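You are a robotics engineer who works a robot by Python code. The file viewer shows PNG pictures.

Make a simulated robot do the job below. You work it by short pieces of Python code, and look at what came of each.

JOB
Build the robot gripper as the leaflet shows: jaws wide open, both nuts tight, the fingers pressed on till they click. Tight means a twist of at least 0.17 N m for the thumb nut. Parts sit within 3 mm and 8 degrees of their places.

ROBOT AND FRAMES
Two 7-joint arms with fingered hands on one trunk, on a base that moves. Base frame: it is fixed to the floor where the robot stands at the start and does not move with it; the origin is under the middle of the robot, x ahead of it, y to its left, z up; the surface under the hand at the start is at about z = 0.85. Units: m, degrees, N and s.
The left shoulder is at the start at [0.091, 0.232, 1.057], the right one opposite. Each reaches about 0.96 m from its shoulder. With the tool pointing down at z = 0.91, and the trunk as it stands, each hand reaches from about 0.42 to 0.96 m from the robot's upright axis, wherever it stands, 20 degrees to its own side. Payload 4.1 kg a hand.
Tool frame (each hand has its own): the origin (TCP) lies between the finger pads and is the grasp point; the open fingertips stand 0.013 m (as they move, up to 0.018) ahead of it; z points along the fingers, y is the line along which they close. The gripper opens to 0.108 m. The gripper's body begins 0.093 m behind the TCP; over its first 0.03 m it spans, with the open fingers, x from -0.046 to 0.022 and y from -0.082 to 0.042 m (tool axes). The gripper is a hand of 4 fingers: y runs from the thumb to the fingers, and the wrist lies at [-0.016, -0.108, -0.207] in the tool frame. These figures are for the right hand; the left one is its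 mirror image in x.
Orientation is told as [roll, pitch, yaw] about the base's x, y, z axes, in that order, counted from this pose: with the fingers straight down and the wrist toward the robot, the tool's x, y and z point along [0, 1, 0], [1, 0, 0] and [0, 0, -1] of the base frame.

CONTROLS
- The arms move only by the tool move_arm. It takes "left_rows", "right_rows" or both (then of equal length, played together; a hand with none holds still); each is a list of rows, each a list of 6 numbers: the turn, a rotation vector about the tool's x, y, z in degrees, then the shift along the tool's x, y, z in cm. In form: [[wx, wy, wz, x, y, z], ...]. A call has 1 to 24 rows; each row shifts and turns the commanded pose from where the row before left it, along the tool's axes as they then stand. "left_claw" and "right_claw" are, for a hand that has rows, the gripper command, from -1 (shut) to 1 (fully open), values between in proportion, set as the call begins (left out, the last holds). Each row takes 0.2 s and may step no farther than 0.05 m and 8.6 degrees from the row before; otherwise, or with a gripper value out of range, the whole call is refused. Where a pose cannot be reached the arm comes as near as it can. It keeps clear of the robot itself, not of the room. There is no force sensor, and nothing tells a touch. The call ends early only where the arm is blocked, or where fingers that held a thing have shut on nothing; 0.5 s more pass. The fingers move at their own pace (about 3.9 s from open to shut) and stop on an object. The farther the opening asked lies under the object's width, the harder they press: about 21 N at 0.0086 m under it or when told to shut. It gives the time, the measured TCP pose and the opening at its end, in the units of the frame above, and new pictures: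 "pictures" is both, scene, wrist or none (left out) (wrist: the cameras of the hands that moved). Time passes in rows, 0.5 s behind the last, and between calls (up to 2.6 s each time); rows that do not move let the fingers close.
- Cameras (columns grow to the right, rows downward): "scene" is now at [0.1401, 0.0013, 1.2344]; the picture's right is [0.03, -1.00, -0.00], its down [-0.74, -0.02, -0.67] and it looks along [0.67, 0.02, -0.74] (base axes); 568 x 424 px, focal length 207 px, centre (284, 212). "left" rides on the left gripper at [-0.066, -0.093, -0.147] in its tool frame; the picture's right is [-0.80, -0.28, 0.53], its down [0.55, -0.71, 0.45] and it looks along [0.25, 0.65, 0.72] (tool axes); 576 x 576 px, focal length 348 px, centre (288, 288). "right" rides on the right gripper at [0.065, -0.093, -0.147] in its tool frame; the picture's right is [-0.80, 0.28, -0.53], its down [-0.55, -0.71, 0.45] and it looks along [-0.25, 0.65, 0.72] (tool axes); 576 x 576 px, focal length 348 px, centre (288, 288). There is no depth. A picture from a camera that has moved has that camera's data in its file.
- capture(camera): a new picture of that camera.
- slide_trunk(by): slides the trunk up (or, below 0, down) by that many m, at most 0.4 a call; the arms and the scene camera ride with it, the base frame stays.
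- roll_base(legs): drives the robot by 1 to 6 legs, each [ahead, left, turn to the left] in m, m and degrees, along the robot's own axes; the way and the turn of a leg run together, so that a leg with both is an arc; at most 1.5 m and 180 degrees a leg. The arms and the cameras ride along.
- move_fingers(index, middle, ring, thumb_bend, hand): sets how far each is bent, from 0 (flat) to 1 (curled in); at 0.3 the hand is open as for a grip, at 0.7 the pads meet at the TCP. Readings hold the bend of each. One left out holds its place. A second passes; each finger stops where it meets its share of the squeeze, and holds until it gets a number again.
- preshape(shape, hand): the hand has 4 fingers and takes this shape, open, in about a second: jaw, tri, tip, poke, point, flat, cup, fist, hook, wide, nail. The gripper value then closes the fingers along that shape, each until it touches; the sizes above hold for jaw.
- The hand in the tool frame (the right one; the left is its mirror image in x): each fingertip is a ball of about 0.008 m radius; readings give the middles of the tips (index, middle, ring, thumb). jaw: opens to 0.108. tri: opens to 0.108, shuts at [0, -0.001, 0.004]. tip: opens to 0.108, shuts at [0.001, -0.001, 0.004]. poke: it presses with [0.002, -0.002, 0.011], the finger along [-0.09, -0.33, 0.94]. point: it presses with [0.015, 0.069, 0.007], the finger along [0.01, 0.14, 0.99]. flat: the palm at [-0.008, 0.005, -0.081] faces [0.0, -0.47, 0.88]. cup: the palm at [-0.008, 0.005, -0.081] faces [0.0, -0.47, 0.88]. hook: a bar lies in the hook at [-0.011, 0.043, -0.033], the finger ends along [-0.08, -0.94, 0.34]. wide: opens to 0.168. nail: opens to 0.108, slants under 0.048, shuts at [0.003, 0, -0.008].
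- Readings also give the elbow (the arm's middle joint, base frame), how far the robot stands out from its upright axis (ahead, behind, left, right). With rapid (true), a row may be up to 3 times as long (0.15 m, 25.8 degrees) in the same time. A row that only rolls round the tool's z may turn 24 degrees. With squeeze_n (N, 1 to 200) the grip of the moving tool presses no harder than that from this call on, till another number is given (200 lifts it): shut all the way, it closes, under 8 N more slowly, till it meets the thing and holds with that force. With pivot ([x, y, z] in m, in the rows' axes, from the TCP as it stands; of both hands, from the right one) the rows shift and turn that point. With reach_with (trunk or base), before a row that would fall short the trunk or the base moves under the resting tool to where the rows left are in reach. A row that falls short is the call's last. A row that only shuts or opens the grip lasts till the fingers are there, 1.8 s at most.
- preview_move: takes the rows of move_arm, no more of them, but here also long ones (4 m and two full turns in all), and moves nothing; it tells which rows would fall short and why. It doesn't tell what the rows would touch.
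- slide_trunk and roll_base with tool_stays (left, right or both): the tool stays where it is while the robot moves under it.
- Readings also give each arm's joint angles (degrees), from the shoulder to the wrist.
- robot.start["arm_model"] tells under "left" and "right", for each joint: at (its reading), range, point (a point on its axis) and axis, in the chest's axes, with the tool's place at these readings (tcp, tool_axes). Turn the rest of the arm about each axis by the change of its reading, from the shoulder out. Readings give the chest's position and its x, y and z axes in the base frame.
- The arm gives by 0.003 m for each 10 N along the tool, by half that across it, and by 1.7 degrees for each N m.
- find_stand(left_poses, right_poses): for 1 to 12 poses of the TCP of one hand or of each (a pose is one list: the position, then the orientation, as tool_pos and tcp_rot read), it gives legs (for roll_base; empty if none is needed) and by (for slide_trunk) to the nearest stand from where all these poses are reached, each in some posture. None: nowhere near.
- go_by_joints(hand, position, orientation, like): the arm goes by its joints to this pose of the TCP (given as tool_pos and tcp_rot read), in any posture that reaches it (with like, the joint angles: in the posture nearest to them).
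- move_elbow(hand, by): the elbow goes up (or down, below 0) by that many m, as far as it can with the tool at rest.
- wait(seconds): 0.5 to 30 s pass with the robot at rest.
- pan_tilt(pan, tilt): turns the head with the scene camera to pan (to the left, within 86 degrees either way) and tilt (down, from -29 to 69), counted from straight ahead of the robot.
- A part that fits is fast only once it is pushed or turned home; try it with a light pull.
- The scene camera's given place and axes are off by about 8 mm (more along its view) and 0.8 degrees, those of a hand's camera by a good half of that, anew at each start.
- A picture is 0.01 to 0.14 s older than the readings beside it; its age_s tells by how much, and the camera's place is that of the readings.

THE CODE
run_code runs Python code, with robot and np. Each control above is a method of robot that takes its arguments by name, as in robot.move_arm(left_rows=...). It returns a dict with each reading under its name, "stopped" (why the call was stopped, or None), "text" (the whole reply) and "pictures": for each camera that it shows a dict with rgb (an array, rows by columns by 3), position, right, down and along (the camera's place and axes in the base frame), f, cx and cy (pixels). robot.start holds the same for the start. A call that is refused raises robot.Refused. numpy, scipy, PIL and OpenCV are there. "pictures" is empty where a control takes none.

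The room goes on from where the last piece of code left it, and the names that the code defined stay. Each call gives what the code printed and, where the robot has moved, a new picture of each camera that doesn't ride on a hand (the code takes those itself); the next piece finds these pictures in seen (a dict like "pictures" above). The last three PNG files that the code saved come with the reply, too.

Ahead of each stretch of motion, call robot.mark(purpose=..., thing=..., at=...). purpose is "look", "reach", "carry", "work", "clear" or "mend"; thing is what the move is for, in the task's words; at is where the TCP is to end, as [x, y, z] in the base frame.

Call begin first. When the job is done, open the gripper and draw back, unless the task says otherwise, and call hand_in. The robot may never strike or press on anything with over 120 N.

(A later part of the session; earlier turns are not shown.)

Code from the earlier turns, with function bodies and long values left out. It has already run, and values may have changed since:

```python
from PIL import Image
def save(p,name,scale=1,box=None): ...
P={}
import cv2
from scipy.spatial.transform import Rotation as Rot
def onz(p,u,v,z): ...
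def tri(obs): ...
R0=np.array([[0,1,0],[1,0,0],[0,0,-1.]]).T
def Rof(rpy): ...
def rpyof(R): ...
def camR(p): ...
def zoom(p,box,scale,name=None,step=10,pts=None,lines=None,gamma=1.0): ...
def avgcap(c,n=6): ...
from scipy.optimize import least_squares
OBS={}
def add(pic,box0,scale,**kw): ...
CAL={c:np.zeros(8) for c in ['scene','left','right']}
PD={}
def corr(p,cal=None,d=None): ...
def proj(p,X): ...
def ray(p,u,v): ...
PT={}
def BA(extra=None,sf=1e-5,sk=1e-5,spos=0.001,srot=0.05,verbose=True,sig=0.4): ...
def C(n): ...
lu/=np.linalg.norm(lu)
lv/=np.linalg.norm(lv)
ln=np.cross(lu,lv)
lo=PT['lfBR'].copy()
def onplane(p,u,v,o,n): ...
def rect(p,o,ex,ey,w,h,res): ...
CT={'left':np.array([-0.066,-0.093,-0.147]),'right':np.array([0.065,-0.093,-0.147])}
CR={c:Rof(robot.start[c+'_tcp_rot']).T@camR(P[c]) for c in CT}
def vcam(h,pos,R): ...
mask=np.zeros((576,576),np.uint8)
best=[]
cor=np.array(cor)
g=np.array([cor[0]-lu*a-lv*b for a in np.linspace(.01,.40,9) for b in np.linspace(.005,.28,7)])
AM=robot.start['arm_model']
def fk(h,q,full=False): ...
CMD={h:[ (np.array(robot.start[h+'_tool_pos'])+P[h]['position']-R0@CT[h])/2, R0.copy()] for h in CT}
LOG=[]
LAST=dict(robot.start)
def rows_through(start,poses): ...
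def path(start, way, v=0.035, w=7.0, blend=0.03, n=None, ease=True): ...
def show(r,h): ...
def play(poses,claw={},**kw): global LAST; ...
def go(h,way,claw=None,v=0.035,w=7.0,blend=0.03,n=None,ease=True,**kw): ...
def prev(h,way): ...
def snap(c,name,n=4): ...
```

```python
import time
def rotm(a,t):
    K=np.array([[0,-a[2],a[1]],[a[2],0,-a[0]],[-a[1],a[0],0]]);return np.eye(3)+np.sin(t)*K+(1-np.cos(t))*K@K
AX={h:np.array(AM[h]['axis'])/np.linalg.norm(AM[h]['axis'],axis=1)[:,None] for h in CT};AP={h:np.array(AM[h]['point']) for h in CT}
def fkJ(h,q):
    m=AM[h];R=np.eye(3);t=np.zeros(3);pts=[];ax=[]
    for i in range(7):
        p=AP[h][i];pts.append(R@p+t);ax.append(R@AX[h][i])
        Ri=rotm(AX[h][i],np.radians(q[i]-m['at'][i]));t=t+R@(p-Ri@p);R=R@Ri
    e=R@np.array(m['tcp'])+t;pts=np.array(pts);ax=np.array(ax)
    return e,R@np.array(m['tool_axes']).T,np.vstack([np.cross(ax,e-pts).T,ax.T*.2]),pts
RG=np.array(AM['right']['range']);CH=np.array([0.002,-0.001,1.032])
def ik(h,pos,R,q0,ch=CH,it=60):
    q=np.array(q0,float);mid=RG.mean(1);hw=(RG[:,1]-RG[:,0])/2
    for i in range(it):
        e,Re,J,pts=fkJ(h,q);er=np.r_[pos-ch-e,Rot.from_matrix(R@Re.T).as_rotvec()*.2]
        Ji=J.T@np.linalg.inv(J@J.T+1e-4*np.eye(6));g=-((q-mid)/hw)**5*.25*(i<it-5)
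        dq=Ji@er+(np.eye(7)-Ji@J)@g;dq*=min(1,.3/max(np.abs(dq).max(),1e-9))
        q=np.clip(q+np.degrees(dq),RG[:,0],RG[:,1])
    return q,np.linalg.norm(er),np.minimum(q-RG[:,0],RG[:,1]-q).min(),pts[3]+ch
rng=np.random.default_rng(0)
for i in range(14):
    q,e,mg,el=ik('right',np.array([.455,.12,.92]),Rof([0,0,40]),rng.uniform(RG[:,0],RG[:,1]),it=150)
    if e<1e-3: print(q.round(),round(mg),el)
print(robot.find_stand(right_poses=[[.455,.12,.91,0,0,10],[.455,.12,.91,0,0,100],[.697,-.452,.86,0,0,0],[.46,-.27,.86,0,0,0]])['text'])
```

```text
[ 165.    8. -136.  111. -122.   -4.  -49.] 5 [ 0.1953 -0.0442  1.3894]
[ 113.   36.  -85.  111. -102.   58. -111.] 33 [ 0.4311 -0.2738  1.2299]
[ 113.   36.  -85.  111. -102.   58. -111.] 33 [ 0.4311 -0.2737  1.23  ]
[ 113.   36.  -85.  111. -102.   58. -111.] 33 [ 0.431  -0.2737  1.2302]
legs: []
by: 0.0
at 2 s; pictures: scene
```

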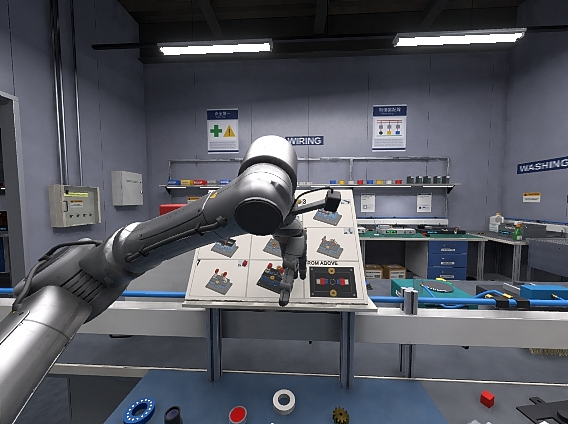

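```python
locs={'housing':[.455,.12,.92],'gear':[.602,.007,.86],'rack1':[.47,-.05,.87],'rack2':[.622,-.273,.87],'cover':[.697,-.452,.86],'nutA':[.45,-.27,.86],'f2':[.557,-.41,.89]}
for dz in [0,.12,.24]:
  print('trunk',dz)
  for fam,q0 in [('A',[113,36,-85,111,-102,58,-111]),('B',[113,36,-85,111,78,-58,69])]:
    for k,p in locs.items():
        out={}
        for sgn in(1,-1):
            q=q0
            for yaw in range(40,40+sgn*200,sgn*20):
                q,e,mg,el=ik('right',np.array(p),Rof([0,0,yaw]),q,CH+[0,0,dz],it=25)
                if e>2e-3:break
                out[yaw]=round(mg)
        print(fam,k,' '.join(f'{y}:{out[y]}' for y in sorted(out)))
```

```text
trunk 0
A housing -140:12 -120:11 -100:13 -80:18 -60:23 -40:28 -20:33 0:38 20:34 40:33 60:31
A gear -140:4 -120:8 -100:13 -80:20 -60:26 -40:32 -20:38 0:44 20:43 40:30
A rack1 -140:19 -120:19 -100:21 -80:24 -60:27 -40:28 -20:21 0:17 20:15 40:18 60:13
A rack2 
A cover 
A nutA 
A f2 
B housing -80:5 -60:11 -40:17 -20:21 0:15 20:12 40:11 60:13 80:18 100:25 120:33 140:34 160:24 180:16 200:10 220:6
B gear -100:4 -80:11 -60:18 -40:26 -20:27 0:23 20:22 40:24 60:28 80:35 100:45 120:34 140:23 160:14 180:7 200:3 220:1
B rack1 
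B rack2 -120:0 -100:8 -80:20 -60:20 -40:18 -20:16 0:17 20:19 40:24 60:33 80:43 100:32 120:21 140:13 160:7 180:4 200:3 220:4
B cover -140:9 -120:14 -100:17 -80:21 -60:27 -40:38 -20:40 0:42 20:48 40:50 60:43 80:25 100:10
B nutA 
B f2 -120:2 -100:14 -80:14 -60:13 -40:10 -20:10 0:12 20:17 40:25 60:34 80:34 100:26 120:15 140:9 160:5 180:3 200:3
trunk 0.12
A housing -140:18 -120:17 -100:19 -80:23 -60:27 -40:30 -20:34 0:37 20:32 40:31 60:34 80:2
A gear -140:9 -120:12 -100:17 -80:23 -60:29 -40:35 -20:41 0:41 20:41 40:42
A rack1 -140:24 -120:24 -100:25 -80:28 -60:30 -40:30 -20:23 0:17 20:15 40:18 60:24
A rack2 
A cover 
A nutA -140:23 -120:23 -100:23 -80:23 -60:15 -40:9 -20:5 0:6 20:10 40:16
A f2 
B housing -80:0 -60:2 -40:6 -20:19 0:16 20:13 40:13 60:15 80:18 100:24 120:32 140:41 160:31 180:23 200:17 220:13
B gear -80:3 -60:12 -40:20 -20:22 0:28 20:27 40:29 60:32 80:38 100:47 120:41 140:29 160:20 180:13 200:9 220:8
B rack1 -40:6 -20:3 0:2 20:1 40:3 60:6 80:10 100:16 120:23 140:30 160:32 180:26 200:22 220:20
B rack2 -100:2 -80:15 -60:17 -40:22 -20:21 0:21 20:23 40:27 60:34 80:44 100:39 120:27 140:19 160:13 180:10 200:10 220:6
B cover -140:12 -120:17 -100:18 -80:22 -60:29 -40:42 -20:44 0:46 20:50 40:52 60:50 80:31 100:14
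B nutA 40:1 60:3 80:9 100:17 120:22 140:26 160:27 180:23 200:21 220:19
B f2 -100:8 -80:15 -60:15 -40:13 -20:13 0:16 20:19 40:25 60:34 80:42 100:33 120:22 140:16 160:13 180:11 200:11 220:1
trunk 0.24
A housing -140:20 -120:19 -100:19 -80:19 -60:20 -40:22 -20:26 0:31 20:31 40:28 60:35 80:25 100:16 120:12 140:10 160:6 180:0
A gear -140:10 -120:14 -100:19 -80:25 -60:31 -40:38 -20:39 0:29 20:27 40:38 60:13 80:7 100:5 120:3 140:1
A rack1 -140:26 -120:26 -100:27 -80:29 -60:31 -40:33 -20:30 0:19 20:14 40:19 60:31 80:20 100:10 120:5 140:3 160:0
A rack2 -140:19 -120:23 -100:27 -80:32 -60:37 -40:31 -20:25 0:28 20:41 40:7 60:3 80:1 100:0
A cover 
A nutA -140:27 -120:27 -100:27 -80:27 -60:24 -40:17 -20:9 0:11 20:18 40:25 60:14 80:3
A f2 
B housing -40:5 -20:13 0:16 20:23 40:22 60:23 80:25 100:30 120:37 140:44 160:35 180:27 200:21 220:17
B gear -80:5 -60:4 -40:8 -20:18 0:32 20:39 40:39 60:42 80:46 100:56 120:45 140:32 160:23 180:15 200:11 220:11
B rack1 -20:1 0:16 20:14 40:15 60:17 80:20 100:24 120:31 140:38 160:36 180:29 200:26 220:24
B rack2 -100:4 -80:8 -60:12 -40:22 -20:32 0:32 20:33 40:37 60:42 80:51 100:45 120:31 140:23 160:17 180:15 200:15 220:4
B cover -140:14 -120:9 -100:13 -80:21 -60:32 -40:46 -20:54 0:56 20:60 40:54 60:53 80:32
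B nutA -40:7 -20:8 0:8 20:11 40:15 60:17 80:8 100:23 120:50 140:45 160:36 180:30 200:28 220:27
B f2 -100:10 -80:11 -60:19 -40:23 -20:23 0:26 20:29 40:32 60:40 80:48 100:38 120:27 140:21 160:18 180:17 200:13 220:2
at 2 s; pictures: none, as the robot has not moved
```

```python
g=[cor[0]-lu*a-lv*b for a in np.linspace(.015,.41,9) for b in [.01,.04,.075,.105]]+[cor[0]-lu*a-lv*b for a in np.linspace(.04,.25,6) for b in [.13,.16,.19]]+[cor[0]-lu*a-lv*b for a in [.17,.21,.25] for b in [.21,.24,.27]]
g=np.array(g);best=[]
for x in np.arange(.42,.54,.02):
  for y in np.arange(.15,.5,.025):
    for z in np.arange(1.1,1.32,.025):
      for pit in [-20,-30,-40]:
        for yaw in [-20,-10,0,10]:
         for rol in [-15,0,15]:
          R=Rof([rol,pit,yaw]);wr=np.array([x,y,z])+R@[.016,-.108,-.207]
          if np.linalg.norm(wr-[.091,.232,1.057])<.33: continue
          v=vcam('left',[x,y,z],R);uv=proj(v,g)
          if uv.min()<3 or uv.max()>572: continue
          hid=mask[uv[:,1].astype(int),uv[:,0].astype(int)].sum()
          best.append((hid,-cv2.contourArea(proj(v,cor).astype(np.float32)),x,y,z,rol,pit,yaw))
best.sort();print(np.array(best[:12]))
```

```text
[[      0.     -110541.3645       0.5          0.35         1.175      -15.         -40.           0.    ]
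 [      0.     -109304.0056       0.54         0.4          1.2        -15.         -30.         -10.    ]
 [      0.     -106515.5087       0.48         0.35         1.2        -15.         -30.           0.    ]
 [      0.     -105880.0982       0.54         0.4          1.225      -15.         -30.         -10.    ]
 [      0.     -104495.6547       0.54         0.375        1.15       -15.         -40.         -10.    ]
 [      0.     -104103.0028       0.54         0.4          1.175        0.         -40.         -20.    ]
 [      0.     -103425.1637       0.54         0.375        1.125      -15.         -40.         -10.    ]
 [      0.     -103186.9833       0.48         0.375        1.225      -15.         -30.           0.    ]
 [      0.     -102594.8954       0.54         0.4          1.25       -15.         -30.         -10.    ]
 [      0.     -102399.7171       0.48         0.375        1.2          0.         -40.         -10.    ]
 [      0.     -101256.1024       0.54         0.4          1.175      -15.         -40.         -10.    ]
 [      0.     -100270.3442       0.54         0.4          1.15       -15.         -40.         -10.    ]]
at 2 s; pictures: none, as the robot has not moved
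```

```python
tgt=([.48,.35,1.2],Rof([-15,-30,0]))
r=prev('left',[tgt])
if 'every row' in r['text']:
    robot.mark(purpose="look",thing="leaflet",at=tgt[0])
    go('left',[tgt])
    snap('left','L1');snap('scene','S2')
    save(P['L1'],'a.png',2)
    Image.fromarray(rect(C('L1'),cor[0]+lu*.01+lv*.01,-lu,-lv,.44,.32,.00027)).save('b.png')
```

```text
every row is in reach
left fingertips at the last pose, as now bent (base frame): [[0.532, 0.341, 1.23], [0.535, 0.36, 1.227], [0.535, 0.378, 1.226], [0.427, 0.357, 1.167]]
left t 3.9 pos [0.4803, 0.3504, 1.2001] rot [-15.3, -30.0, 0.1] err mm [0.3 0.4 0.1] cmd rot [-15. -30.  -0.] gap 0.1078 q [71.9, 126.7, -37.9, 138.2, 93.3, -38.5, 59.5] stopped None
L1 cam-derived tool err mm [0.2 0.6 0.5] deg [-0.36 -0.14 -0.12]
at 4 s; pictures: scene, a.png, b.png
```

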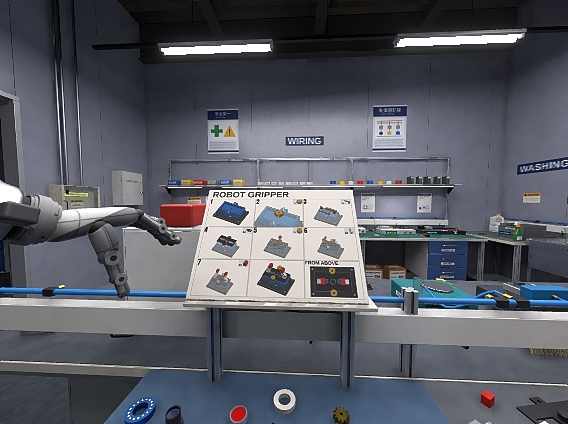

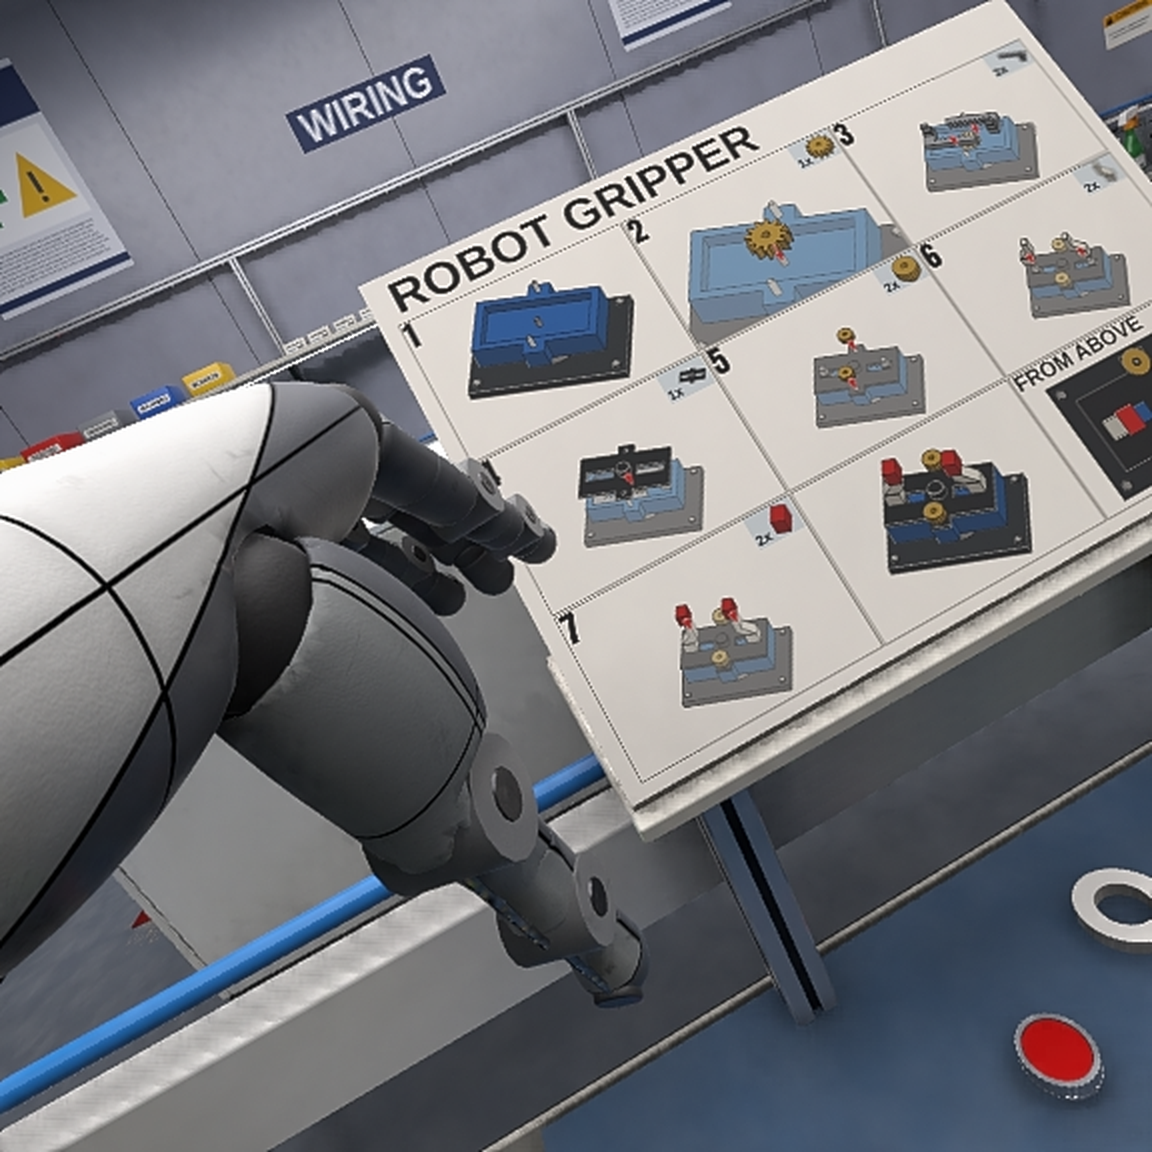

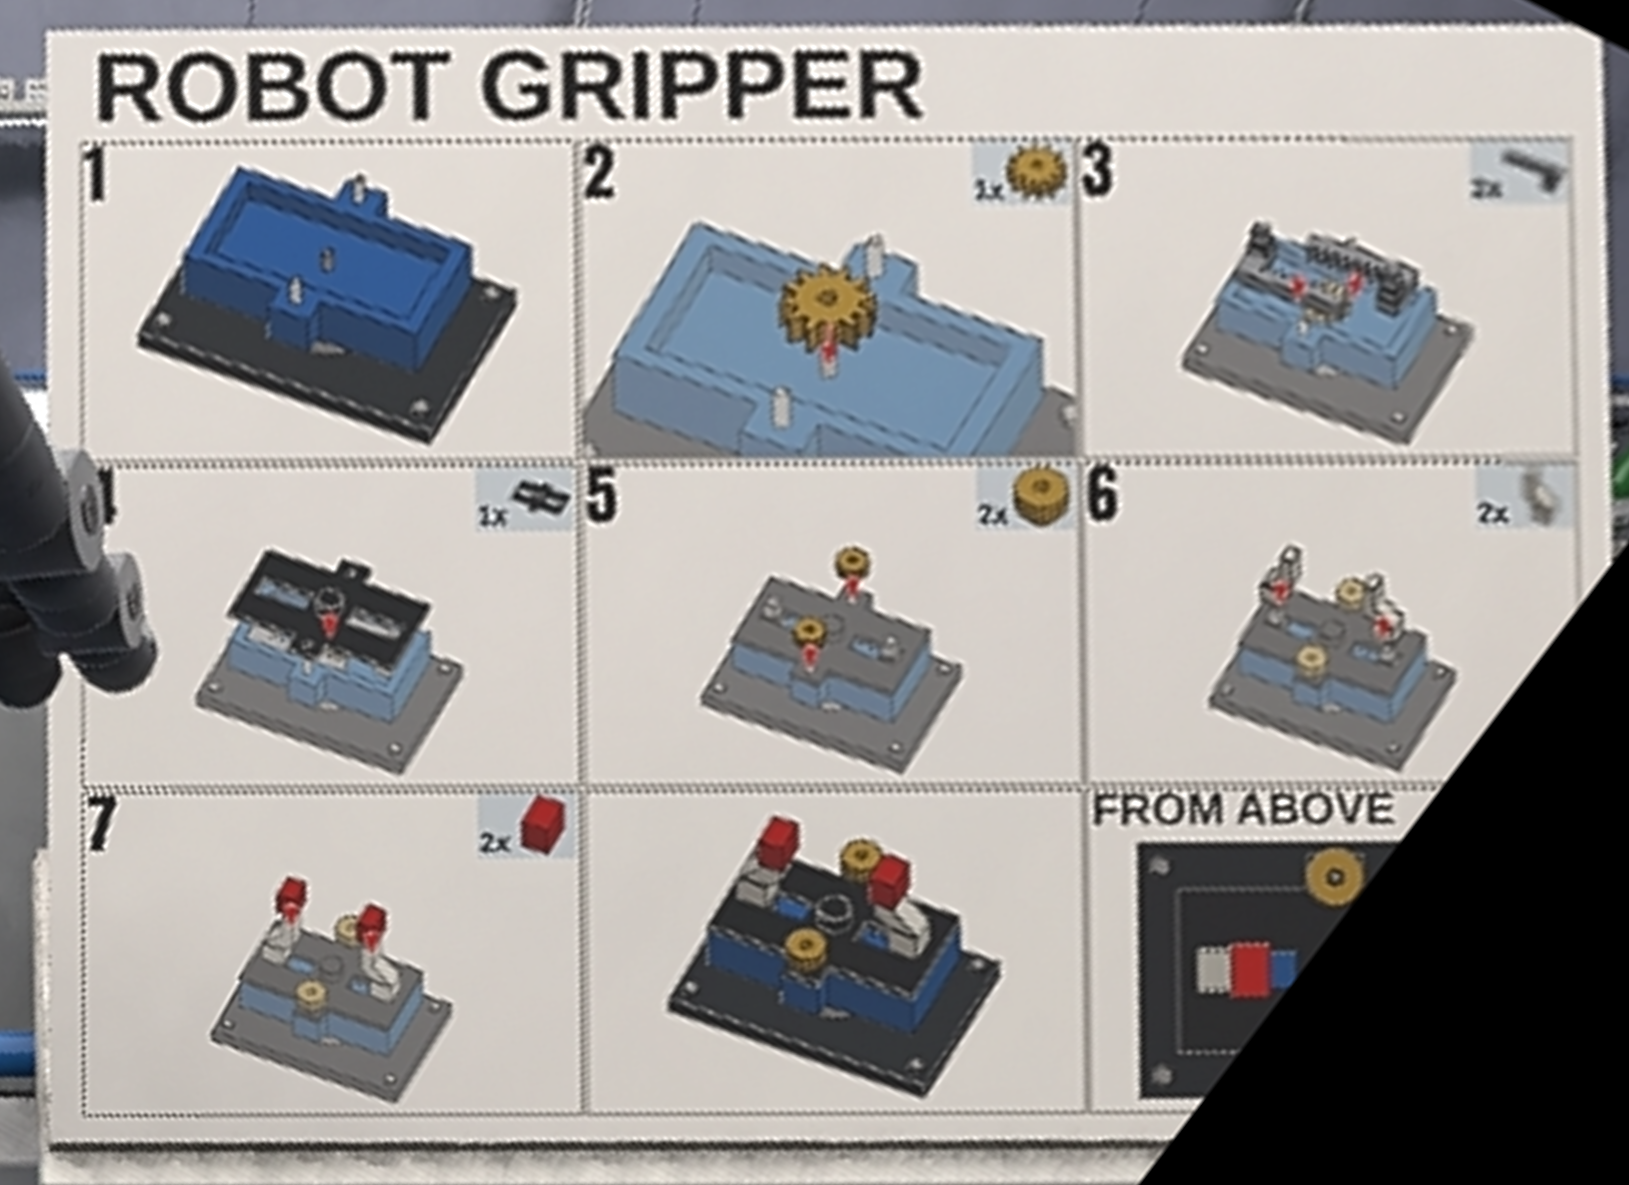

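```python
o=cor[0]+lu*.01+lv*.01
def lf(n,x0,y0,x1,y1,res): return Image.fromarray(rect(C(n),o-lu*x0*.00027-lv*y0*.00027,-lu,-lv,(x1-x0)*.00027,(y1-y0)*.00027,res))
def cat(ims,name):
    W=sum(i.width for i in ims);H=max(i.height for i in ims);im=Image.new('RGB',(W,H));x=0
    for i in ims: im.paste(i,(x,0));x+=i.width
    im.save(name)
cat([lf('L1',1170,190,1490,460,.00011),lf('L1',660,800,1010,1110,.00011)],'a.png')
cat([lf('left',1170,500,1500,800,.00011),lf('left',180,850,490,1130,.00011)],'b.png')
lf('left',1100,790,1580,1130,.0001).save('c.png')
```

```text
at 4 s; pictures: a.png, b.png, c.png
```

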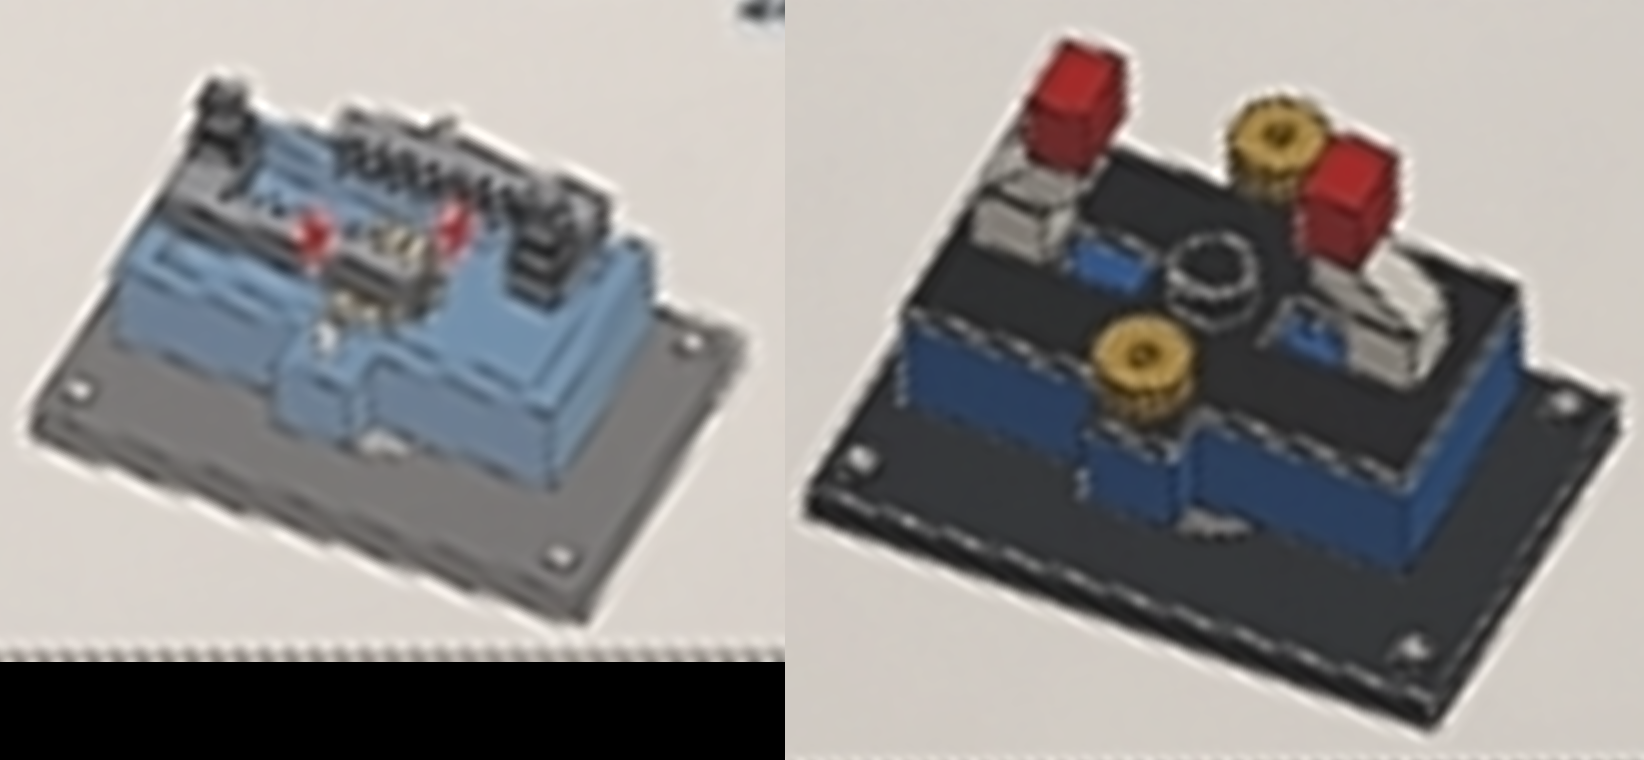

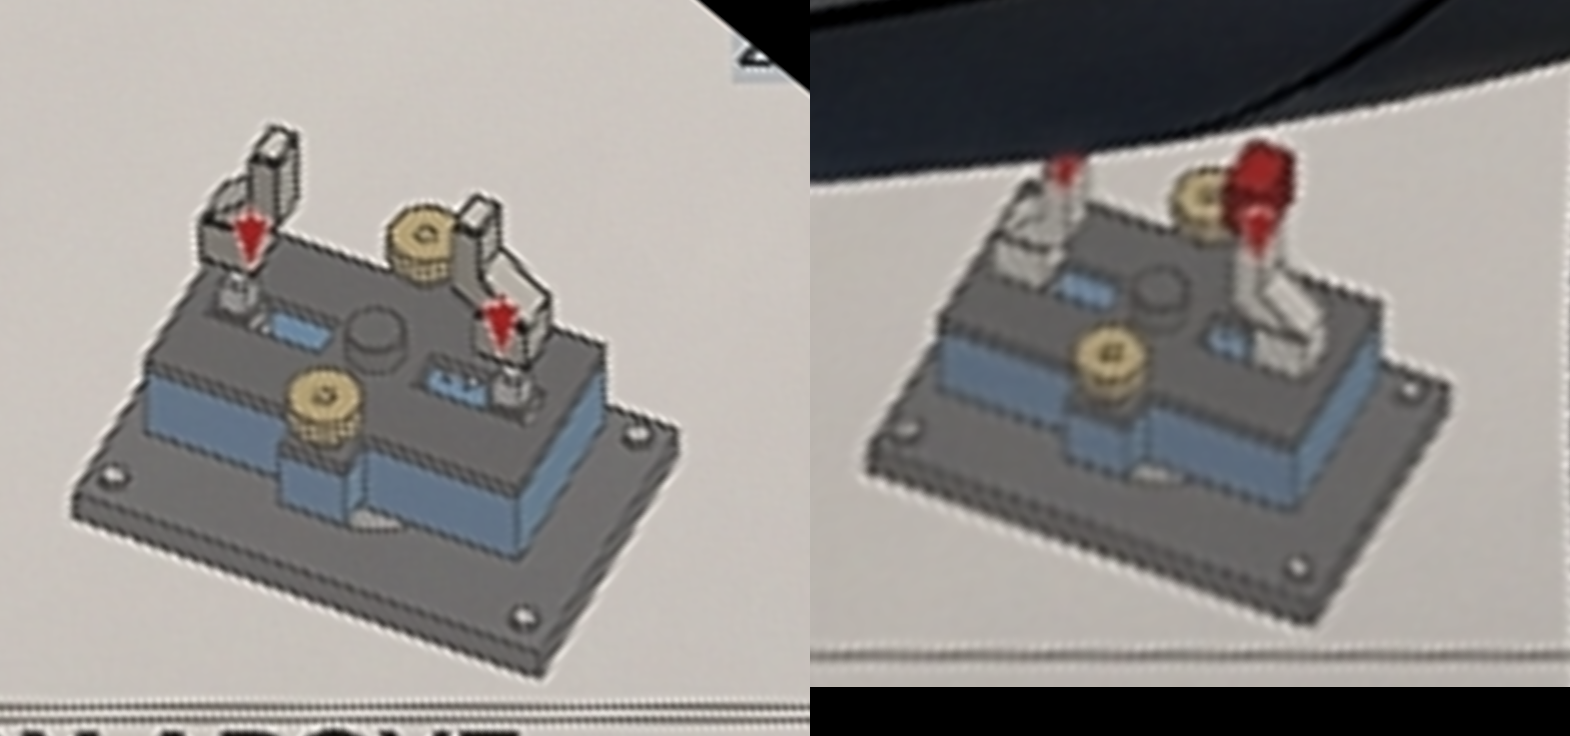

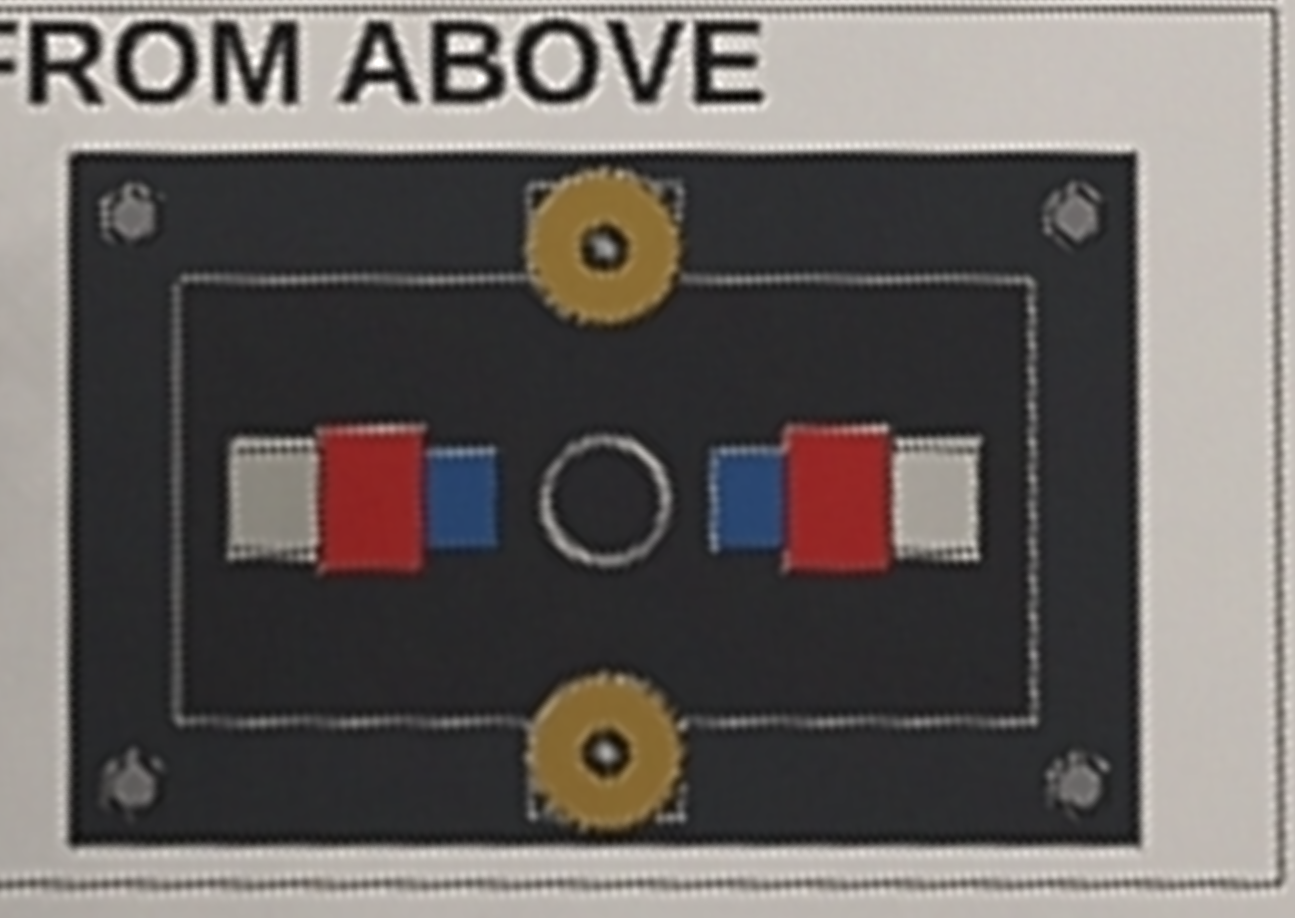

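```python
s=C('scene')
for k,(x,y,z) in dict(r1corner=(1317,357,.858),r1end=(1450,519,.858),r1top=(1395,306,.878),redL=(140,357,.868),lens=(387,211,.895)).items(): print(k,onz(s,90+x/6,160+y/6,z))
for k,(x,y,z) in dict(r2corner=(262,507,.858),r2end=(115,576,.858),nutA=(474,881,.865)).items(): print(k,onz(s,350+x/7,100+y/7,z))
s=C('right')
for k,(x,y,z) in dict(r2c=(387,183,.858),r2e=(0,149,.858),f1a=(622,369,.904),f1b=(688,371,.904),f2a=(692,734,.904),f2b=(745,680,.904),reda=(668,113,.87),redb=(747,113,.87)).items(): print(k,onz(s,x/5,250+y/5,z))
def cont(h,q,a,b,ch,n=8):
    for t in np.linspace(0,1,n):
        q,e,mg,el=ik(h,np.array(a[0])*(1-t)+np.array(b[0])*t,Rof([0,0,a[1]*(1-t)+b[1]*t]),q,ch,it=14)
    return ik(h,np.array(b[0]),Rof([0,0,b[1]]),q,ch,it=40)
keys=[('r1',[.485,-.04,.875],25),('r1p',[.446,.17,.92],100),('r1x',[.485,-.04,.875],-65),('r1xp',[.446,.17,.92],10),('r2',[.622,-.273,.875],30),('r2a',[.622,-.273,.875],120),('r2p',[.463,.07,.92],10),('cov',[.697,-.452,.86],18),('nutA',[.45,-.27,.86],0),('nutA',[.45,-.27,.86],60),('nN',[.415,.114,.92],-30),('nN',[.415,.114,.92],50),('nN',[.415,.114,.92],130)]
for dz in [0,.15,.3]:
  for fam,q0 in [('A',[113,36,-85,111,-102,58,-111]),('B',[113,36,-85,111,78,-58,69])]:
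    ch=CH+[0,0,dz];a=([.455,.12,.92],40);q0=ik('right',np.array(a[0]),Rof([0,0,40]),q0,ch)[0]
    print('--',dz,fam)
    for k,p,y in keys:
        q,e,mg,el=cont('right',q0,a,(p,y),ch);print(k,y,q.round(),'err',round(e*1000),'mg',round(mg),el.round(2))
```

```text
r1corner [ 0.4627 -0.0326  0.858 ]
r1end [ 0.3907 -0.0753  0.858 ]
r1top [ 0.4719 -0.0607  0.878 ]
redL [0.4402 0.4134 0.868 ]
lens [0.4945 0.3303 0.895 ]
r2corner [ 0.6468 -0.2639  0.858 ]
r2end [ 0.6009 -0.1939  0.858 ]
nutA [ 0.4459 -0.2685  0.865 ]
r2c [ 0.6525 -0.2682  0.858 ]
r2e [ 0.6098 -0.1982  0.858 ]
f1a [ 0.6194 -0.3485  0.904 ]
f1b [ 0.6276 -0.3617  0.904 ]
f2a [ 0.5507 -0.4099  0.904 ]
f2b [ 0.5671 -0.4139  0.904 ]
reda [ 0.7091 -0.3136  0.87  ]
redb [ 0.7233 -0.3308  0.87  ]
-- 0 A
r1 25 [ 102.   56.  -86.  125. -111.   63. -104.] err 0 mg 19 [ 0.4  -0.41  1.19]
r1p 100 [  80.   20.  -51.   90.  -88.   75. -172.] err 91 mg 0 [ 0.47 -0.24  1.01]
r1x -65 [ 122.   30. -108.  104.  -78.   89.  -28.] err 0 mg 26 [ 0.41 -0.22  1.27]
r1xp 10 [124.  21. -89. 102. -98.  72. -79.] err 0 mg 42 [ 0.41 -0.16  1.27]
r2 30 [  71.   79.  -65.   99.  -88.   52. -172.] err 3 mg 0 [ 0.29 -0.56  1.09]
r2a 120 [  70.   40.  -35.   40.  -84.  113. -172.] err 396 mg 0 [ 0.44 -0.39  0.99]
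r2p 10 [ 119.   35.  -90.  115. -102.   72.  -81.] err 0 mg 29 [ 0.41 -0.26  1.26]
cov 18 [  53.   74.  -41.   71.  -88.   61. -172.] err 78 mg 0 [ 0.28 -0.57  1.02]
nutA 0 [  82.   92.  -75.  139. -114.   67. -107.] err 0 mg 5 [ 0.22 -0.58  1.15]
nutA 60 [  24.   66.   -4.  118.  -87.   83. -172.] err 96 mg 0 [ 0.21 -0.58  0.91]
nN -30 [132.  17. -96. 102. -80.  84. -46.] err 0 mg 31 [ 0.37 -0.12  1.3 ]
nN 50 [ 112.   37.  -83.  117. -101.   55. -117.] err 0 mg 27 [ 0.43 -0.29  1.23]
nN 130 [  71.   11.  -37.   88.  -86.  100. -172.] err 188 mg 0 [ 0.46 -0.21  0.93]
-- 0 B
r1 25 [ 89.  56. -84. 144.  51. -75.  91.] err 8 mg 0 [ 0.41 -0.44  1.12]
r1p 100 [ 91.  29. -65. 115.  94. -59.   5.] err 0 mg 29 [ 0.47 -0.28  1.09]
r1x -65 [ 134.   27. -115.  126.  109.  -74.  169.] err 0 mg 3 [ 0.37 -0.18  1.32]
r1xp 10 [117.  22. -88. 124.  72. -80. 122.] err 0 mg 20 [ 0.43 -0.18  1.23]
r2 30 [ 70.  81. -68. 122.  74. -52.  35.] err 0 mg 22 [ 0.28 -0.57  1.09]
r2a 120 [ 74.  62. -57.  83. 127. -94. -78.] err 0 mg 21 [ 0.37 -0.49  1.06]
r2p 10 [111.  37. -89. 137.  67. -81. 118.] err 0 mg 7 [ 0.43 -0.29  1.22]
cov 18 [ 65.  82. -64.  97.  87. -49.  14.] err 0 mg 47 [ 0.26 -0.58  1.08]
nutA 0 [ 59.  96. -66. 144.  47. -72.  89.] err 128 mg 0 [ 0.18 -0.6   1.11]
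nutA 60 [ 61. 100. -61. 144.  97. -41.  -1.] err 0 mg 0 [ 0.16 -0.6   1.13]
nN -30 [136.  18. -96. 125. 101. -80. 155.] err 0 mg 17 [ 0.35 -0.13  1.32]
nN 50 [100.  37. -79. 138.  61. -68.  82.] err 0 mg 6 [ 0.45 -0.31  1.16]
nN 130 [ 85.  30. -55. 114. 114. -73. -29.] err 0 mg 30 [ 0.47 -0.29  1.05]
-- 0.15 A
r1 25 [  83.   48.  -89.  124. -135.   65.  -97.] err 0 mg 20 [ 0.43 -0.4   1.21]
r1p 100 [  75.   22.  -70.   90.  -89.   57. -172.] err 111 mg 0 [ 0.46 -0.26  1.11]
r1x -65 [ 106.   21. -112.  100.  -91.   85.  -18.] err 0 mg 30 [ 0.46 -0.2   1.3 ]
r1xp 10 [ 114.   10.  -99.  102. -113.   68.  -65.] err 0 mg 33 [ 0.43 -0.11  1.33]
r2 30 [  73.   74.  -91.   96.  -94.   29. -168.] err 0 mg 4 [ 0.32 -0.54  1.22]
r2a 120 [  68.   31.  -44.   15.  -86.  102. -172.] err 473 mg 0 [ 0.45 -0.34  1.1 ]
r2p 10 [ 108.   25.  -99.  116. -121.   70.  -66.] err 0 mg 28 [ 0.46 -0.21  1.32]
cov 18 [  43.   68.  -45.   67.  -89.   47. -172.] err 96 mg 0 [ 0.28 -0.56  1.11]
nutA 0 [  51.   81.  -65.  137. -140.   68. -100.] err 0 mg 7 [ 0.25 -0.59  1.18]
nutA 60 [ 113.   69. -147.  120. -142.   -5. -127.] err 14 mg 0 [ 0.33 -0.49  1.37]
nN -30 [ 120.    5. -104.  101.  -93.   80.  -33.] err 0 mg 28 [ 0.41 -0.07  1.35]
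nN 50 [  99.   28.  -91.  118. -126.   55. -104.] err 0 mg 26 [ 0.47 -0.26  1.28]
nN 130 [  62.   15.  -53.   86.  -88.   84. -172.] err 228 mg 0 [ 0.44 -0.25  1.03]
-- 0.15 B
r1 25 [ 61.  47. -84. 138.  25. -79.  84.] err 0 mg 6 [ 0.39 -0.44  1.09]
r1p 100 [ 78.  25. -77. 115.  77. -51.   5.] err 0 mg 29 [ 0.47 -0.28  1.14]
r1x -65 [  99.   25. -105.  124.   83.  -95.  172.] err 38 mg 0 [ 0.47 -0.24  1.26]
r1xp 10 [ 96.  13. -96. 122.  49. -88. 125.] err 0 mg 22 [ 0.47 -0.17  1.22]
r2 30 [ 53.  73. -70. 118.  53. -43.  40.] err 0 mg 26 [ 0.28 -0.56  1.15]
r2a 120 [ 61.  56. -57.  81. 117. -86. -86.] err 0 mg 29 [ 0.37 -0.48  1.13]
r2p 10 [ 88.  28. -96. 134.  41. -90. 120.] err 0 mg 10 [ 0.47 -0.28  1.2 ]
cov 18 [ 53.  75. -68.  92.  75. -36.  17.] err 0 mg 52 [ 0.28 -0.57  1.16]
nutA 0 [ 36.  79. -72. 144.  15. -73.  91.] err 29 mg 0 [ 0.21 -0.59  1.13]
nutA 60 [ 49.  89. -78. 139.  62. -29.  10.] err 0 mg 5 [ 0.2  -0.6   1.21]
nN -30 [ 112.    8. -101.  124.   79.  -89.  168.] err 0 mg 4 [ 0.44 -0.1   1.32]
nN 50 [ 78.  29. -88. 135.  35. -74.  79.] err 0 mg 9 [ 0.46 -0.3   1.14]
nN 130 [ 75.  28. -70. 115. 100. -63. -34.] err 0 mg 29 [ 0.46 -0.3   1.13]
-- 0.3 A
r1 25 [  63.   41.  -89.  113. -154.   62. -101.] err 0 mg 10 [ 0.41 -0.4   1.23]
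r1p 100 [ 111.   -0. -131.   83. -133.  -15. -117.] err 0 mg 16 [ 0.43 -0.07  1.43]
r1x -65 [  88.   13. -114.   87. -105.   84.  -17.] err 0 mg 31 [ 0.47 -0.19  1.31]
r1xp 10 [  97.    0. -107.   93. -129.   68.  -60.] err 0 mg 23 [ 0.45 -0.09  1.35]
r2 30 [  81.   57. -121.   85. -122.    6. -130.] err 0 mg 26 [ 0.4  -0.47  1.36]
r2a 120 [  87.   29. -147.   49. -164.  -67. -138.] err 17 mg 0 [ 0.47 -0.31  1.33]
r2p 10 [  93.   15. -108.  107. -138.   70.  -59.] err 0 mg 26 [ 0.47 -0.19  1.35]
cov 18 [  82.   49. -142.   56. -142.  -17.  -89.] err 0 mg 5 [ 0.42 -0.43  1.34]
nutA 0 [  26.   66.  -57.  124. -160.   63. -107.] err 0 mg 4 [ 0.21 -0.57  1.19]
nutA 60 [  78.   67. -124.  106. -141.   -1. -143.] err 0 mg 23 [ 0.35 -0.52  1.36]
nN -30 [ 100.   -4. -110.   91. -109.   82.  -28.] err 0 mg 19 [ 0.43 -0.06  1.36]
nN 50 [  78.   22.  -95.  110. -145.   56. -106.] err 0 mg 19 [ 0.47 -0.26  1.27]
nN 130 [ 113.   -1. -135.   86. -146.  -32. -129.] err 0 mg 12 [ 0.43 -0.06  1.44]
-- 0.3 B
r1 25 [ 32.  36. -73. 120.   7. -72.  64.] err 0 mg 24 [ 0.29 -0.42  1.07]
r1p 100 [ 60.  19. -80. 104.  64. -50.  -5.] err 0 mg 40 [ 0.42 -0.27  1.16]
r1x -65 [   8.  -19.  -33.   89.  -50. -109.   89.] err 0 mg 4 [ 0.14 -0.09  0.98]
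r1xp 10 [ 55.   6. -89. 106.  16. -96. 100.] err 0 mg 19 [ 0.39 -0.2   1.11]
r2 30 [ 38.  60. -67. 103.  39. -36.  37.] err 0 mg 41 [ 0.28 -0.53  1.19]
r2a 120 [ 52.  44. -57.  67. 107. -82. -97.] err 0 mg 33 [ 0.37 -0.44  1.19]
r2p 10 [ 45.  19. -83. 117.   9. -96.  89.] err 0 mg 19 [ 0.36 -0.3   1.08]
cov 18 [ 44.  62. -70.  77.  69. -25.  14.] err 0 mg 67 [ 0.29 -0.54  1.22]
nutA 0 [ 11.  60. -60. 127.  -0. -65.  78.] err 0 mg 17 [ 0.15 -0.55  1.13]
nutA 60 [ 35.  75. -81. 122.  42. -21.  14.] err 0 mg 22 [ 0.22 -0.59  1.25]
nN -30 [   5.  -22.  -57.   93.  -47. -107.   74.] err 0 mg 1 [ 0.11 -0.07  0.99]
nN 50 [ 46.  22. -84. 121.  16. -74.  58.] err 0 mg 23 [ 0.36 -0.32  1.09]
nN 130 [ 62.  23. -78. 105.  88. -59. -44.] err 0 mg 39 [ 0.43 -0.29  1.18]
at 4 s; pictures: none, as the robot has not moved
```

```python
print('ledge',tri([(C('left'),485.5,170),(C('leaf'),377.4,309.4),(C('scene'),332.6,90.4)]))
print('ledgeL',tri([(C('L1'),646/2,831/2),(C('leaf'),170+61/5,170+671/5),(C('left'),177/2,1018/2)]))
for p,y in [([.53,-.24,1.04],30),([.55,-.22,1.04],40)]:
    q,e,mg,el=cont('right',[100,37,-79,138,61,-68,82],([.415,.114,.92],50),(p,y),CH);print(q.round(),e,mg,el)
q0=np.array(robot.start['right_joint angles'])
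for t in np.linspace(0,1,11):
    e,R,J,pts=fkJ('right',q0*(1-t)+q*t);print((e+CH).round(2),R[:,2].round(2),(pts[3]+CH).round(2),(pts[6]+CH).round(2))
prev('left',[([.49,.22,1.03],Rof([0,0,-30])),([.585,.01,.91],Rof([0,0,-15])),([.602,.007,.86],Rof([0,0,-15])),([.455,.12,.95],Rof([0,0,-70])),([.455,.12,.90],Rof([0,0,-70]))]);
```

```text
ledge (array([ 0.6478, -0.0723,  1.0707]), [array([-0.5,  0.1]), array([0.4, 0.4]), array([-0.2, -0.3])])
ledgeL (array([0.5694, 0.3609, 1.0763]), [array([-2. ,  0.3]), array([ 1.1, -0.7]), array([1.3, 2.3])])
[ 91.  90. -61. 133.  96. -66.  40.] 6.038709483537658e-13 11.384158010070308 [ 0.231  -0.5684  1.1762]
[ 90.  85. -60. 127. 100. -64.  28.] 2.673028375347843e-13 16.946255335720934 [ 0.2598 -0.5569  1.1706]
[ 0.51 -0.44  1.21] [ 0. -0. -1.] [ 0.11 -0.54  1.27] [ 0.43 -0.45  1.37]
[ 0.52 -0.37  1.26] [ 0.17  0.52 -0.83] [ 0.09 -0.55  1.25] [ 0.41 -0.46  1.38]
[ 0.52 -0.34  1.33] [ 0.26  0.89 -0.37] [ 0.08 -0.57  1.23] [ 0.4  -0.46  1.38]
[ 0.52 -0.34  1.41] [0.29 0.93 0.23] [ 0.09 -0.58  1.2 ] [ 0.4  -0.47  1.38]
[ 0.54 -0.39  1.46] [0.37 0.62 0.69] [ 0.1  -0.59  1.18] [ 0.41 -0.49  1.38]
[ 0.58 -0.44  1.45] [0.55 0.15 0.82] [ 0.12 -0.6   1.16] [ 0.43 -0.49  1.36]
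[ 0.63 -0.45  1.4 ] [ 0.8  -0.21  0.57] [ 0.14 -0.6   1.15] [ 0.46 -0.48  1.34]
[ 0.67 -0.43  1.31] [ 0.95 -0.31  0.06] [ 0.17 -0.6   1.14] [ 0.49 -0.45  1.31]
[ 0.68 -0.36  1.21] [ 0.85 -0.2  -0.48] [ 0.2  -0.59  1.14] [ 0.51 -0.4   1.27]
[ 0.63 -0.28  1.11] [ 0.49 -0.04 -0.87] [ 0.23 -0.58  1.15] [ 0.52 -0.34  1.24]
[ 0.55 -0.22  1.04] [ 0. -0. -1.] [ 0.26 -0.56  1.17] [ 0.5  -0.28  1.2 ]
every row is in reach
left fingertips at the last pose, as now bent (base frame): [[0.466, 0.06, 0.897], [0.484, 0.066, 0.897], [0.501, 0.072, 0.901], [0.439, 0.18, 0.899]]
at 4 s; pictures: scene
```

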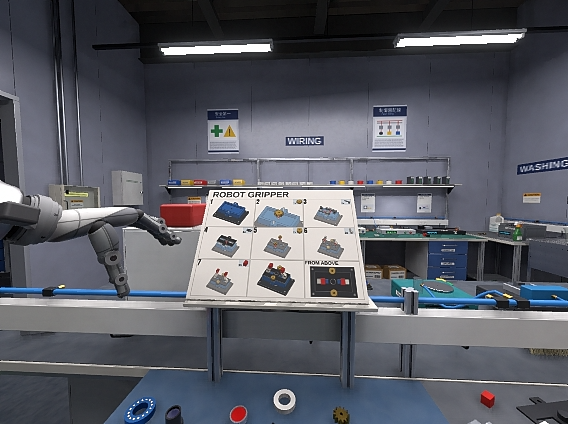

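```python
snap('right','R0')
robot.mark(purpose="reach",thing="gear",at=[.602,.007,.86])
r=robot.preshape(shape='tip',hand='left');LAST=r;print(r['left_fingertips'],r['left_bend'])
r=go('left',[([.49,.22,1.03],Rof([0,0,-30]))],claw=0.0)
print(r['left_fingertips'],r['left_bend'])
r=robot.pan_tilt(pan=0,tilt=55);LAST=r
print(r['left_fingertips'],r['left_bend'],r['left_finger_gap'],r['left_tool_pos'])
snap('left','L2');snap('scene','S3')
zoom(P['L2'],(0,0,576,576),3,'a.png',step=20)
save(P['S3'],'b.png',3)
```

```text
R0 cam-derived tool err mm [-1.3  1.4  0.3] deg [ 0.01  0.22 -0.02]
[[-0.0011, 0.0613, 0.0027], [0.0104, -0.0035, -0.0457], [0.0272, -0.0081, -0.0562], [0.0069, -0.061, 0.0026]] [0.31, 0.9, 0.93, 0.31]
left t 7.1 pos [0.4892, 0.2198, 1.0289] rot [-0.2, -0.1, -29.7] err mm [-0.8 -0.2 -1.1] cmd rot [  0.   0. -30.] gap 0.0509 q [74.5, 87.2, -39.0, 140.8, 94.0, -73.9, 48.1] stopped None
[[-0.0002, 0.0338, 0.0036], [0.009, -0.0042, -0.051], [0.0274, -0.0069, -0.0605], [0.0027, -0.0339, 0.0025]] [0.5, 0.93, 0.95, 0.51]
[[-0.0002, 0.0338, 0.0036], [0.009, -0.0042, -0.051], [0.0274, -0.0069, -0.0605], [0.0027, -0.0344, 0.0033]] [0.5, 0.93, 0.95, 0.51] 0.0523 [0.4894, 0.22, 1.0291]
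L2 cam-derived tool err mm [ 1.2 -0.9  1.2] deg [-0.16 -0.03  0.25]
at 9 s; pictures: scene, a.png, b.png
```

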